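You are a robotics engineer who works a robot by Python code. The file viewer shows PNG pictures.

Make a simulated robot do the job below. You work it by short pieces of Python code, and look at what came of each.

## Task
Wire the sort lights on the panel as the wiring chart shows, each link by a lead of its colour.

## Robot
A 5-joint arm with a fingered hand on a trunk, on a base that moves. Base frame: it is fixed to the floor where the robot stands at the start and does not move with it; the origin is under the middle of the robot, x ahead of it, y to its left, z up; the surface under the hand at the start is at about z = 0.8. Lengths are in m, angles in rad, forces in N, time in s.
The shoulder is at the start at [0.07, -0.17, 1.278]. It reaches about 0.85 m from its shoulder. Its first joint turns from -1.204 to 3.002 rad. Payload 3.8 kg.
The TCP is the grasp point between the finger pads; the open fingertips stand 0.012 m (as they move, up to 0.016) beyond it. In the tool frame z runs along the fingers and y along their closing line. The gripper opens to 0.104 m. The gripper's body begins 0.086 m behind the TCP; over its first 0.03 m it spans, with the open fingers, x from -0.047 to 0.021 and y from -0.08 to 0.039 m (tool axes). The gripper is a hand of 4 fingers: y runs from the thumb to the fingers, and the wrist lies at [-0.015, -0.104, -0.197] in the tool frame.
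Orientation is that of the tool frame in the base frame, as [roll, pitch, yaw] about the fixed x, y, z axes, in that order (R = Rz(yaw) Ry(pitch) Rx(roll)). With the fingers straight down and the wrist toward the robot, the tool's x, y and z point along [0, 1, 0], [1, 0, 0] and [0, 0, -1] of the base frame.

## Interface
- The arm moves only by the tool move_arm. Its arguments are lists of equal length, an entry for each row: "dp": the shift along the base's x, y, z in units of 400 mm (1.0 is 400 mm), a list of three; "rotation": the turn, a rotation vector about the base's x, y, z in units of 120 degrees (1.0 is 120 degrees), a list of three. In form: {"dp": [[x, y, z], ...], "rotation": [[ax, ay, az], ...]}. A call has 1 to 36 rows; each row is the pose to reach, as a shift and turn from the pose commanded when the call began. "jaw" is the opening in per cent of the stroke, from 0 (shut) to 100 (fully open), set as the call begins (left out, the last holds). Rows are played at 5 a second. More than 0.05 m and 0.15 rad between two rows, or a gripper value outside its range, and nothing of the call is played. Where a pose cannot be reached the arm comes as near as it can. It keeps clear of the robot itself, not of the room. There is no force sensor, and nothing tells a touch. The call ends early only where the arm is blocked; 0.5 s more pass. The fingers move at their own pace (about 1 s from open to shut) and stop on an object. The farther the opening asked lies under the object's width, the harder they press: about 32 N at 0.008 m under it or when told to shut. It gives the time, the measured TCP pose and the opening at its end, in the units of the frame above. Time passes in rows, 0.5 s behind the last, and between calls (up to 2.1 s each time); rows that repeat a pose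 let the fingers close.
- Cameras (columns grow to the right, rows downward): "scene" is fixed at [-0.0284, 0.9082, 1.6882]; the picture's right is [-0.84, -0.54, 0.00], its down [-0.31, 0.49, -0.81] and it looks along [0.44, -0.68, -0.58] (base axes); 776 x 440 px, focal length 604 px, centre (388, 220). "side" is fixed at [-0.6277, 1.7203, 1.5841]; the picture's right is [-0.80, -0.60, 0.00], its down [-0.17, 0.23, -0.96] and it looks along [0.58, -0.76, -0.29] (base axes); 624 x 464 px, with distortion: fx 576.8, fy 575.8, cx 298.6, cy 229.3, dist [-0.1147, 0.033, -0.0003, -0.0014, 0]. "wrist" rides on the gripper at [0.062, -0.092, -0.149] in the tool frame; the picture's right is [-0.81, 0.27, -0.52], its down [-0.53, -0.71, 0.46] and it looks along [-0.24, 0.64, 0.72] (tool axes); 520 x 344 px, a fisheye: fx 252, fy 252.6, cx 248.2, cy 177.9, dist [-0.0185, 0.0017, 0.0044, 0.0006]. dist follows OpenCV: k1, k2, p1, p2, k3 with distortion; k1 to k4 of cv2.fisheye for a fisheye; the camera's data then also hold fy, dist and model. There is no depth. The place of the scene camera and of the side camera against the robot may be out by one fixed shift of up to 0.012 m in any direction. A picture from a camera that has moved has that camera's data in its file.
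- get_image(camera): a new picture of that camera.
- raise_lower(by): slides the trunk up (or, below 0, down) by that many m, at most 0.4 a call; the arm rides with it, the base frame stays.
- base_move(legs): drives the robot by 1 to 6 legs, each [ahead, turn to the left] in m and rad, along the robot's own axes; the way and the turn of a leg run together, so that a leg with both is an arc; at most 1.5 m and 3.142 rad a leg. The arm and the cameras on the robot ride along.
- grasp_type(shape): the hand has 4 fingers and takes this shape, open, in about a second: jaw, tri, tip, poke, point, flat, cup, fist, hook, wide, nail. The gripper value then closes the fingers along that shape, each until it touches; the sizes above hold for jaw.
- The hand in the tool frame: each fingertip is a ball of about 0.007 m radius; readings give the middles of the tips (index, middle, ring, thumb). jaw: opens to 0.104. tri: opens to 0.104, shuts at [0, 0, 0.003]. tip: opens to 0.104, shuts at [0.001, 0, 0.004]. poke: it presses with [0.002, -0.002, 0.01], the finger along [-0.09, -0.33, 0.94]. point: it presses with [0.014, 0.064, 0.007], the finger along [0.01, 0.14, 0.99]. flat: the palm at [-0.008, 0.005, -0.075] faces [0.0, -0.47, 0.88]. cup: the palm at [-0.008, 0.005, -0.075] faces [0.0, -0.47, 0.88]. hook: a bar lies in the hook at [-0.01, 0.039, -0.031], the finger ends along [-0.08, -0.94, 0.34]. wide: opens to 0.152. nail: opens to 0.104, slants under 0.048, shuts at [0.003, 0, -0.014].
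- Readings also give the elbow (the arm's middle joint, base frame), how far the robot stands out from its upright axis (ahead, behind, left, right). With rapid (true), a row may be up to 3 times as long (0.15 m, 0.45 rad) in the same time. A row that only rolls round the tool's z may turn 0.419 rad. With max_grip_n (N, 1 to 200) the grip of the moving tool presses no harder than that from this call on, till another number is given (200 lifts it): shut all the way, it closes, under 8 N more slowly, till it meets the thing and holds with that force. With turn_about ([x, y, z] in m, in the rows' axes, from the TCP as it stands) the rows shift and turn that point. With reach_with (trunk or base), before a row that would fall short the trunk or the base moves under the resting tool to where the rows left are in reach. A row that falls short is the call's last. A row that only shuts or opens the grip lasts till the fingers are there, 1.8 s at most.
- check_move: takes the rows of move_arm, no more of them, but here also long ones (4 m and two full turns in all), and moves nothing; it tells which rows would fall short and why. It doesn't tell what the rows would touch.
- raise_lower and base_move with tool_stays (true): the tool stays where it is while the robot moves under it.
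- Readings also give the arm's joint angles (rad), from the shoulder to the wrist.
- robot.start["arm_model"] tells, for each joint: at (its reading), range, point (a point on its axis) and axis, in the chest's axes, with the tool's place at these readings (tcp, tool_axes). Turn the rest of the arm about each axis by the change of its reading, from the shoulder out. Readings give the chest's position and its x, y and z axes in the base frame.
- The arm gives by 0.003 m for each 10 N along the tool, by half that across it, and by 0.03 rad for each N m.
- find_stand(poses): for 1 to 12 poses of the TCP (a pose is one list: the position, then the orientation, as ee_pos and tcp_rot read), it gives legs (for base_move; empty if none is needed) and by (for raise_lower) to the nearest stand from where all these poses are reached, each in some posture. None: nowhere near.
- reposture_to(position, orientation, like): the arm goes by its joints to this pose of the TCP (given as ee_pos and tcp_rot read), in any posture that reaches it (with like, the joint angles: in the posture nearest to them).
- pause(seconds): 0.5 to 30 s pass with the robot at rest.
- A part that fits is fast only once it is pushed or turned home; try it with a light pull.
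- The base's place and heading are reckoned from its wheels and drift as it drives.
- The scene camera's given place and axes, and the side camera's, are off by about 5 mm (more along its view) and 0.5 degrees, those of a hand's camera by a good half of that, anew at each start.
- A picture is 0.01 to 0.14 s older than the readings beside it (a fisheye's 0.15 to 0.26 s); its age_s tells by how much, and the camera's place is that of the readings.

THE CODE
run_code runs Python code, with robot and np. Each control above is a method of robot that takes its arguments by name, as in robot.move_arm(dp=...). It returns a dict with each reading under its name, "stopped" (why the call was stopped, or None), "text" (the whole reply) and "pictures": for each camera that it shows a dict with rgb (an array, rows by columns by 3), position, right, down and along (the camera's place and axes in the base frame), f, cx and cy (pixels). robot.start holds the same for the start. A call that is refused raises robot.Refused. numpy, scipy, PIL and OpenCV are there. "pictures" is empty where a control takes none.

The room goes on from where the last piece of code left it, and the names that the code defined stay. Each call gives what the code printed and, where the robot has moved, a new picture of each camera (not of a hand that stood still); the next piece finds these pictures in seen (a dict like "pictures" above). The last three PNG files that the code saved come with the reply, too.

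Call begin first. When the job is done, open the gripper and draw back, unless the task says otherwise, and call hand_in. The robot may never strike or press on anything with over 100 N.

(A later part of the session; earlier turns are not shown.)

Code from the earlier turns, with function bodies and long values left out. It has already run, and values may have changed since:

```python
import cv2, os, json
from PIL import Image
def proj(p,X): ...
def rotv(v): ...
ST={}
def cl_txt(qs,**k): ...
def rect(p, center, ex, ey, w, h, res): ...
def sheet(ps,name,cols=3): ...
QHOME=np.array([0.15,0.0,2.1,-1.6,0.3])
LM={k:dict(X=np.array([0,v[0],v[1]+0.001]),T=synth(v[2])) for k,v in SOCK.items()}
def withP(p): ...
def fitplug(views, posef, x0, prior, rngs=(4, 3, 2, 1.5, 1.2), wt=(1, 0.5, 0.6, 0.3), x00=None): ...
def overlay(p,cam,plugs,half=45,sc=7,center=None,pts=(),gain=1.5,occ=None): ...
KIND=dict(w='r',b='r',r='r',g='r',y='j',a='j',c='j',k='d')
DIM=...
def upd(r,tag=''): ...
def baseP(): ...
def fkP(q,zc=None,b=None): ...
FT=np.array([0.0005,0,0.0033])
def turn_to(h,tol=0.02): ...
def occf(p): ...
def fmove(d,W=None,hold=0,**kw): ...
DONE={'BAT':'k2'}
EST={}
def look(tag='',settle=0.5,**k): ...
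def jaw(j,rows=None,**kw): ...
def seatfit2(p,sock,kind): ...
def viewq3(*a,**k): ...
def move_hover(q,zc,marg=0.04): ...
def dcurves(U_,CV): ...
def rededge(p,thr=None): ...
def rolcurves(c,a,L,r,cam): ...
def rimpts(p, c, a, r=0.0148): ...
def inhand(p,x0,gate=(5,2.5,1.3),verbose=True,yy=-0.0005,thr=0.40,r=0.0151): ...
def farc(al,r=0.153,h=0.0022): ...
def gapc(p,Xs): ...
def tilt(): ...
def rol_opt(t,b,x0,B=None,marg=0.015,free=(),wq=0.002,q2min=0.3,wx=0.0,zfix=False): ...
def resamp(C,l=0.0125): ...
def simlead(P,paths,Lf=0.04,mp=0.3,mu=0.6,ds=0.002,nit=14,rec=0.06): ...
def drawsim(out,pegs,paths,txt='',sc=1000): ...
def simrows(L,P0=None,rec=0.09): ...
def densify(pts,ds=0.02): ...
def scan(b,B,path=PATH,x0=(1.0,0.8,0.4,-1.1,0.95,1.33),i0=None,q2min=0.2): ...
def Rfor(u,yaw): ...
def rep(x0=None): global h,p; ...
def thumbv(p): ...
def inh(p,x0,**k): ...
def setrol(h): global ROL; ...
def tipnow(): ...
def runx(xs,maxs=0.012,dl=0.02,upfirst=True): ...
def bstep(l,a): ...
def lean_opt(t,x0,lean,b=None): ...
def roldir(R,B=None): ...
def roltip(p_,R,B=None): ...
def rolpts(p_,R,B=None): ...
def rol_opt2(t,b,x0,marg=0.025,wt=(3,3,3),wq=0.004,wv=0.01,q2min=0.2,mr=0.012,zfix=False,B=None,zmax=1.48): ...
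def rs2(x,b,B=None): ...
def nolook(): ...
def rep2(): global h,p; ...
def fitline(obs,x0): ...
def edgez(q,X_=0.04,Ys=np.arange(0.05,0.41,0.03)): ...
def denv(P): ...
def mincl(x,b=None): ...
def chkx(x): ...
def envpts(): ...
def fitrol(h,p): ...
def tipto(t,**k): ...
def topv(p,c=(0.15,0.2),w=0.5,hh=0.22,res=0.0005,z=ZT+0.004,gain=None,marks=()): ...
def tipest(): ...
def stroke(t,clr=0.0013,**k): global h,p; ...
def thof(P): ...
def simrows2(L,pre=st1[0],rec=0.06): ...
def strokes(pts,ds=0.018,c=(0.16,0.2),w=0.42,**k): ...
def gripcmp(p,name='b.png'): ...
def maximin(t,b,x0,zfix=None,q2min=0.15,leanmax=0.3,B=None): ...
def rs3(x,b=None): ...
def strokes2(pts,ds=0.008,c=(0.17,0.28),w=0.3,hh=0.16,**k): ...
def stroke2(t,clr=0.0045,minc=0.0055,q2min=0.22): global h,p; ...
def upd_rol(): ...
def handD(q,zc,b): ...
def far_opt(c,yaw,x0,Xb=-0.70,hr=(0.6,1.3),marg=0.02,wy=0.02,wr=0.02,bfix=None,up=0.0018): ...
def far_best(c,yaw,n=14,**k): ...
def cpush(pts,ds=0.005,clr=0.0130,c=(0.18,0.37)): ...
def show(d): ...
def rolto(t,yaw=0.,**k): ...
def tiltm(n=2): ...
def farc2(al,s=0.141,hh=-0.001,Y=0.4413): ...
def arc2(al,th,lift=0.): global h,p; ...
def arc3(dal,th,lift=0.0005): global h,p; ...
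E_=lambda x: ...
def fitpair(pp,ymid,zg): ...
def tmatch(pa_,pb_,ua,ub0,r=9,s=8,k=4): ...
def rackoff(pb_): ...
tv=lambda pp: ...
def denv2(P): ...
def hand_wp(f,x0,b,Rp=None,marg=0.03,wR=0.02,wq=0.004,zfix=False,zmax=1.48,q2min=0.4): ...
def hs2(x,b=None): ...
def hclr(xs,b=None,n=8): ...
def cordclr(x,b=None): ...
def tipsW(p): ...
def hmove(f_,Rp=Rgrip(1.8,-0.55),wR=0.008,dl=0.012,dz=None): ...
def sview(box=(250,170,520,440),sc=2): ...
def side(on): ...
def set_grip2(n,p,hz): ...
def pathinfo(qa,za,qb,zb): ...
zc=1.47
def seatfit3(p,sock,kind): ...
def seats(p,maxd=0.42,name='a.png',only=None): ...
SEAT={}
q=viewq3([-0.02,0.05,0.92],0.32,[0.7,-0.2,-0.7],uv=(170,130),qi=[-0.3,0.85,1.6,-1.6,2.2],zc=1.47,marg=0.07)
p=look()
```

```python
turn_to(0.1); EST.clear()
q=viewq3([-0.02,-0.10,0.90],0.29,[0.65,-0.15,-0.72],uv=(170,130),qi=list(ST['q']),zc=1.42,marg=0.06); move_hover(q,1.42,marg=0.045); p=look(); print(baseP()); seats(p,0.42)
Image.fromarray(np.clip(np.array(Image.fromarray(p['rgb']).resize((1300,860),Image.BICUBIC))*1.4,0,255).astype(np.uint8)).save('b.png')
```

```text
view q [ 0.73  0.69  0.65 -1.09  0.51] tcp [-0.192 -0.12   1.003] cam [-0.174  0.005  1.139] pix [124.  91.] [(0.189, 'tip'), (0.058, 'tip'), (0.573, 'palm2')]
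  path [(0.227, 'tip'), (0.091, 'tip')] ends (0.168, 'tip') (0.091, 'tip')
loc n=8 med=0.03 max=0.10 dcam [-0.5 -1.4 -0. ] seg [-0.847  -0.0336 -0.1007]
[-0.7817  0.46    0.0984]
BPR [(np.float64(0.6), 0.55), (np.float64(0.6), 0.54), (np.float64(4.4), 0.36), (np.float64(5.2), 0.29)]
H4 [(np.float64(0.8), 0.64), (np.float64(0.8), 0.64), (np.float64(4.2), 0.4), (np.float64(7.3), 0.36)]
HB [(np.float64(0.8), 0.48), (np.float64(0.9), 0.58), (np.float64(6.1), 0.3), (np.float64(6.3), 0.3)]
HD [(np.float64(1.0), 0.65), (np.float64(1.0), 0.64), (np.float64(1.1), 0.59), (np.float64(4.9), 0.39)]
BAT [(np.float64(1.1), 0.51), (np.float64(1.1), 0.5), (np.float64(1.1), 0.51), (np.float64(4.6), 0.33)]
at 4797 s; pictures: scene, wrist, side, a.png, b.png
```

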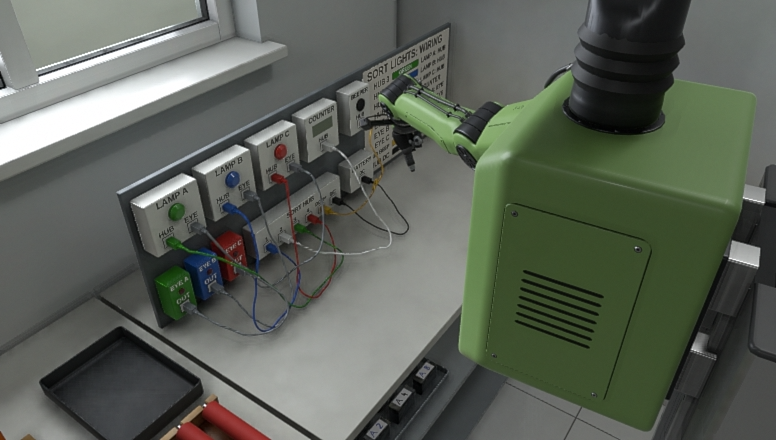

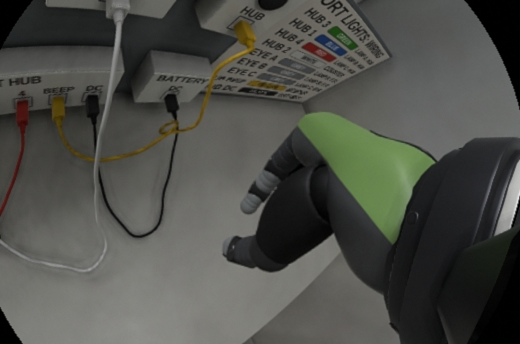

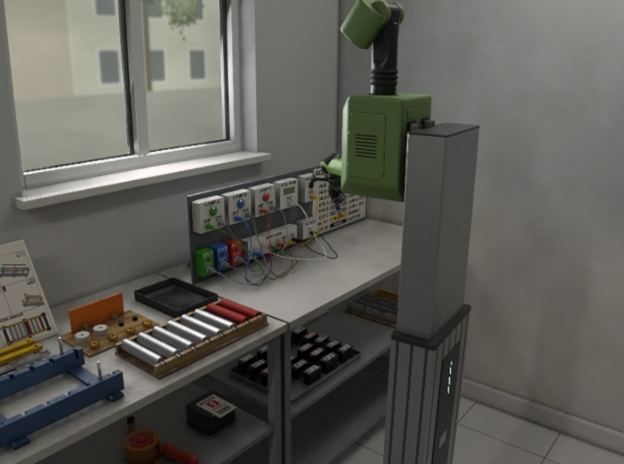

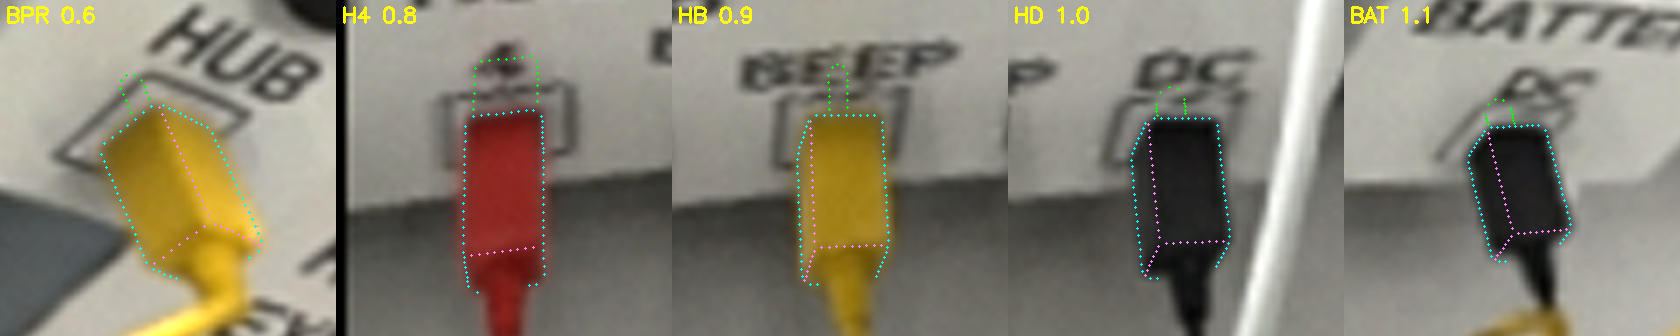

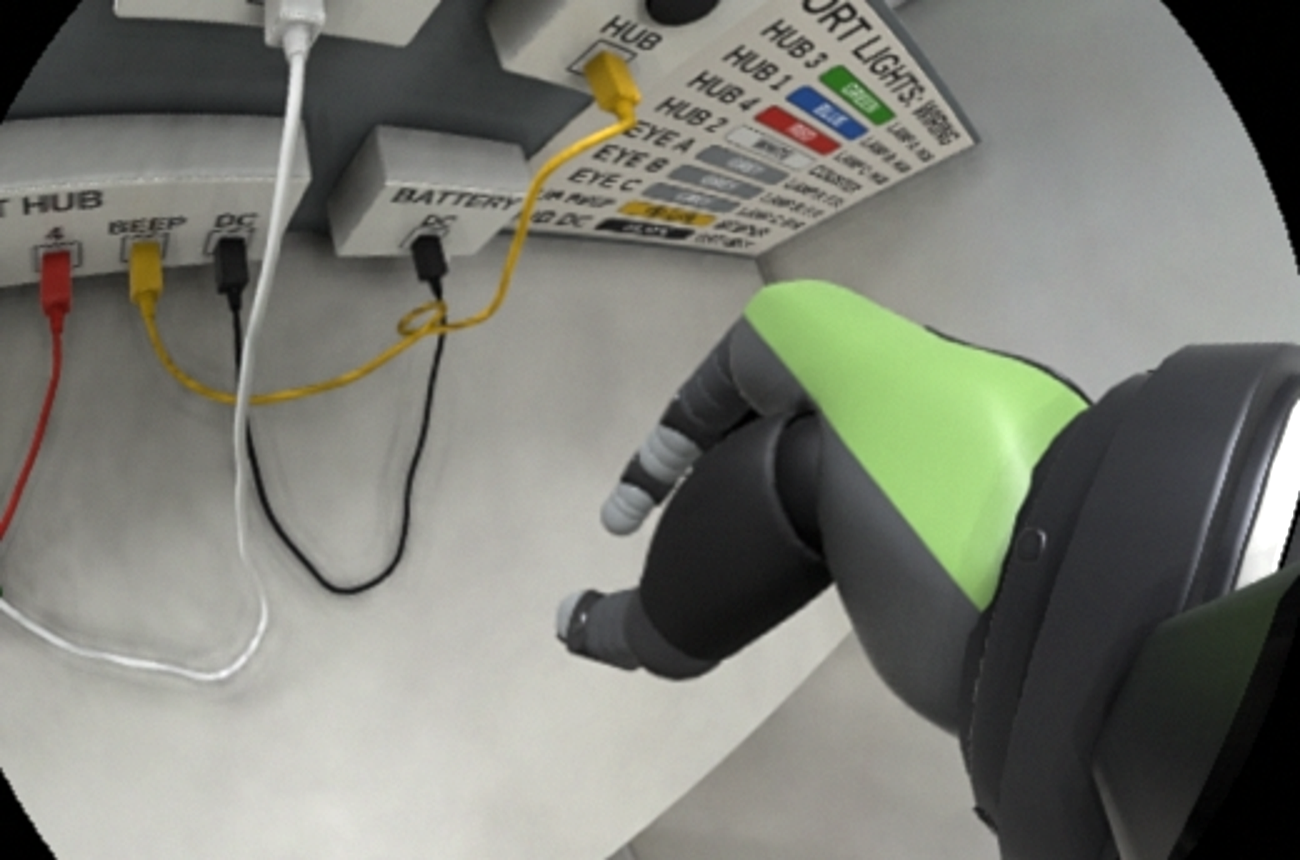

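```python
pc=p
move_hover(np.array([-0.35,0.25,1.9,-1.3,0.5]),1.45)
r=jaw(100); upd(robot.pause(seconds=3))
pp,R=fkP(ST['q']); print('tcp in panel frame',(pp+R@FT).round(3),ST['r']['grip_width'],cl_txt([ST['q']]))
print(SEAT)
Image.fromarray(np.clip(sview((100,10,470,360),4)*1.25,0,255).astype(np.uint8)).save('b.png')
im=rect(withP(pc),[0.025,-0.39,0.945],[0,-1,0],[0,0,-1],0.36,0.32,0.0004); Image.fromarray(np.clip(im*1.5,0,255).astype(np.uint8)).save('a.png')
```

```text
path [(0.043, 'tip'), (0.038, 'tip')] ends (0.078, 'tip') (0.173, 'palm2')
tcp in panel frame [-0.46   0.237  0.871] 0.0966 [(0.054, 'tip'), (0.387, 'palm2'), (0.888, 'upper')]
{'LA_E': [(np.float64(0.1), np.float64(0.25))], 'LB_H': [(np.float64(0.6), np.float64(0.28)), (np.float64(0.7), np.float64(0.26))], 'LB_E': [(np.float64(0.5), np.float64(0.32)), (np.float64(0.5), np.float64(0.3))], 'EA': [(np.float64(-0.1), np.float64(0.33))], 'EB': [(np.float64(0.4), np.float64(0.34)), (np.float64(0.6), np.float64(0.31))], 'LC_H': [(np.float64(1.0), np.float64(0.36)), (np.float64(1.1), np.float64(0.27))], 'EC': [(np.float64(0.5), np.float64(0.34))], 'H1': [(np.float64(0.9), np.float64(0.39)), (np.float64(0.5), np.float64(0.36))], 'LC_E': [(np.float64(-0.1), np.float64(0.29))], 'CNT': [(np.float64(1.1), np.float64(0.35))], 'H2': [(np.float64(0.8), np.float64(0.37))], 'H3': [(np.float64(0.7), np.float64(0.38))], 'H4': [(np.float64(1.0), np.float64(0.39)), (np.float64(0.8), np.float64(0.33))], 'HB': [(np.float64(1.5), np.float64(0.41)), (np.float64(0.9), np.float64(0.33))], 'BPR': [(np.float64(0.6), np.float64(0.29))], 'HD': [(np.float64(1.0), np.float64(0.34))], 'BAT': [(np.float64(1.1), np.float64(0.38))]}
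at 4812 s; pictures: scene, wrist, side, b.png, a.png
```

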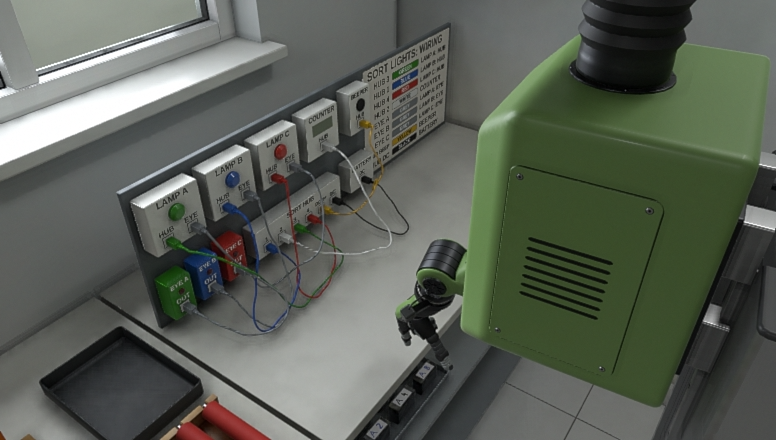

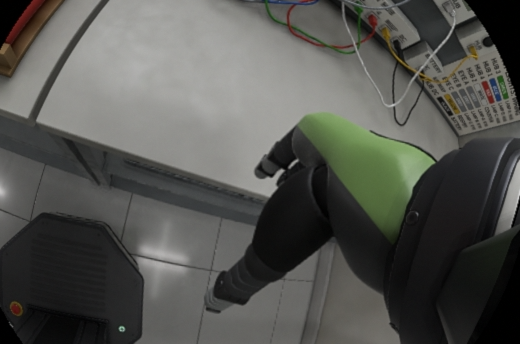

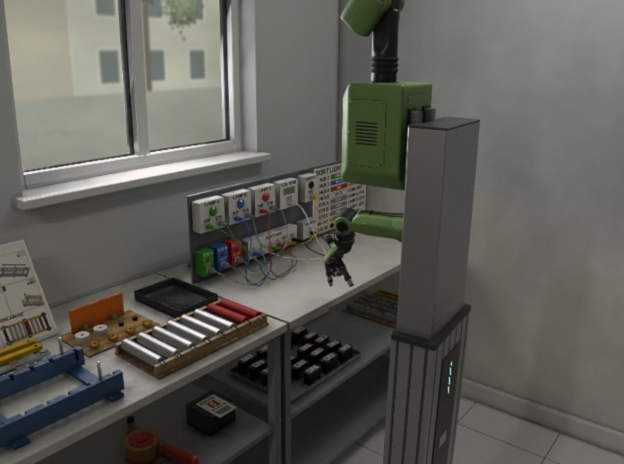

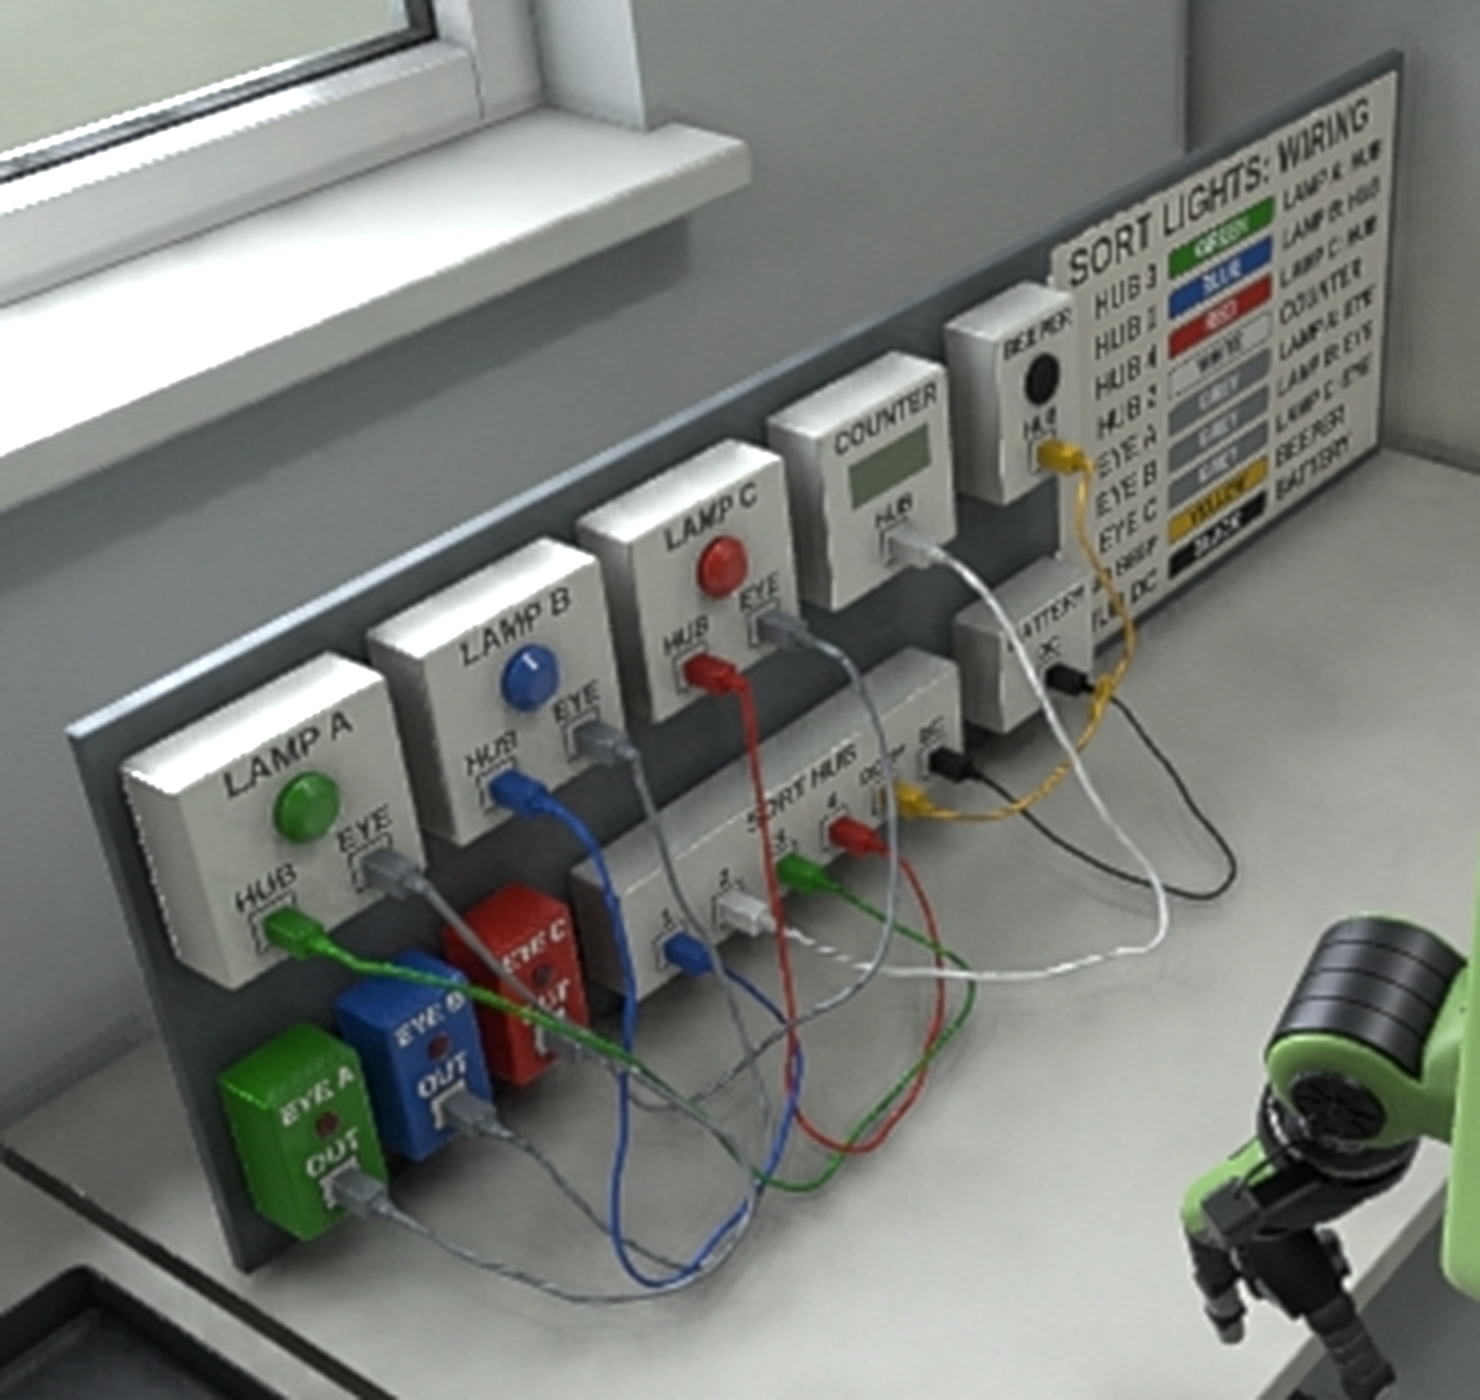

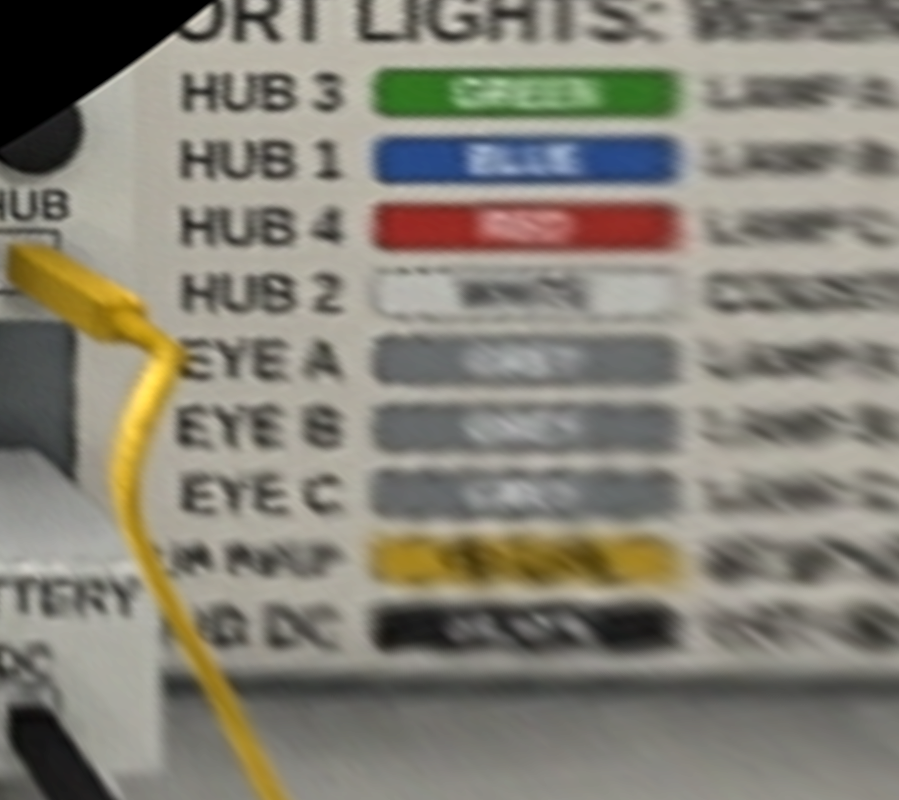

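Request:
hand_in()

```text
Handed in.
```

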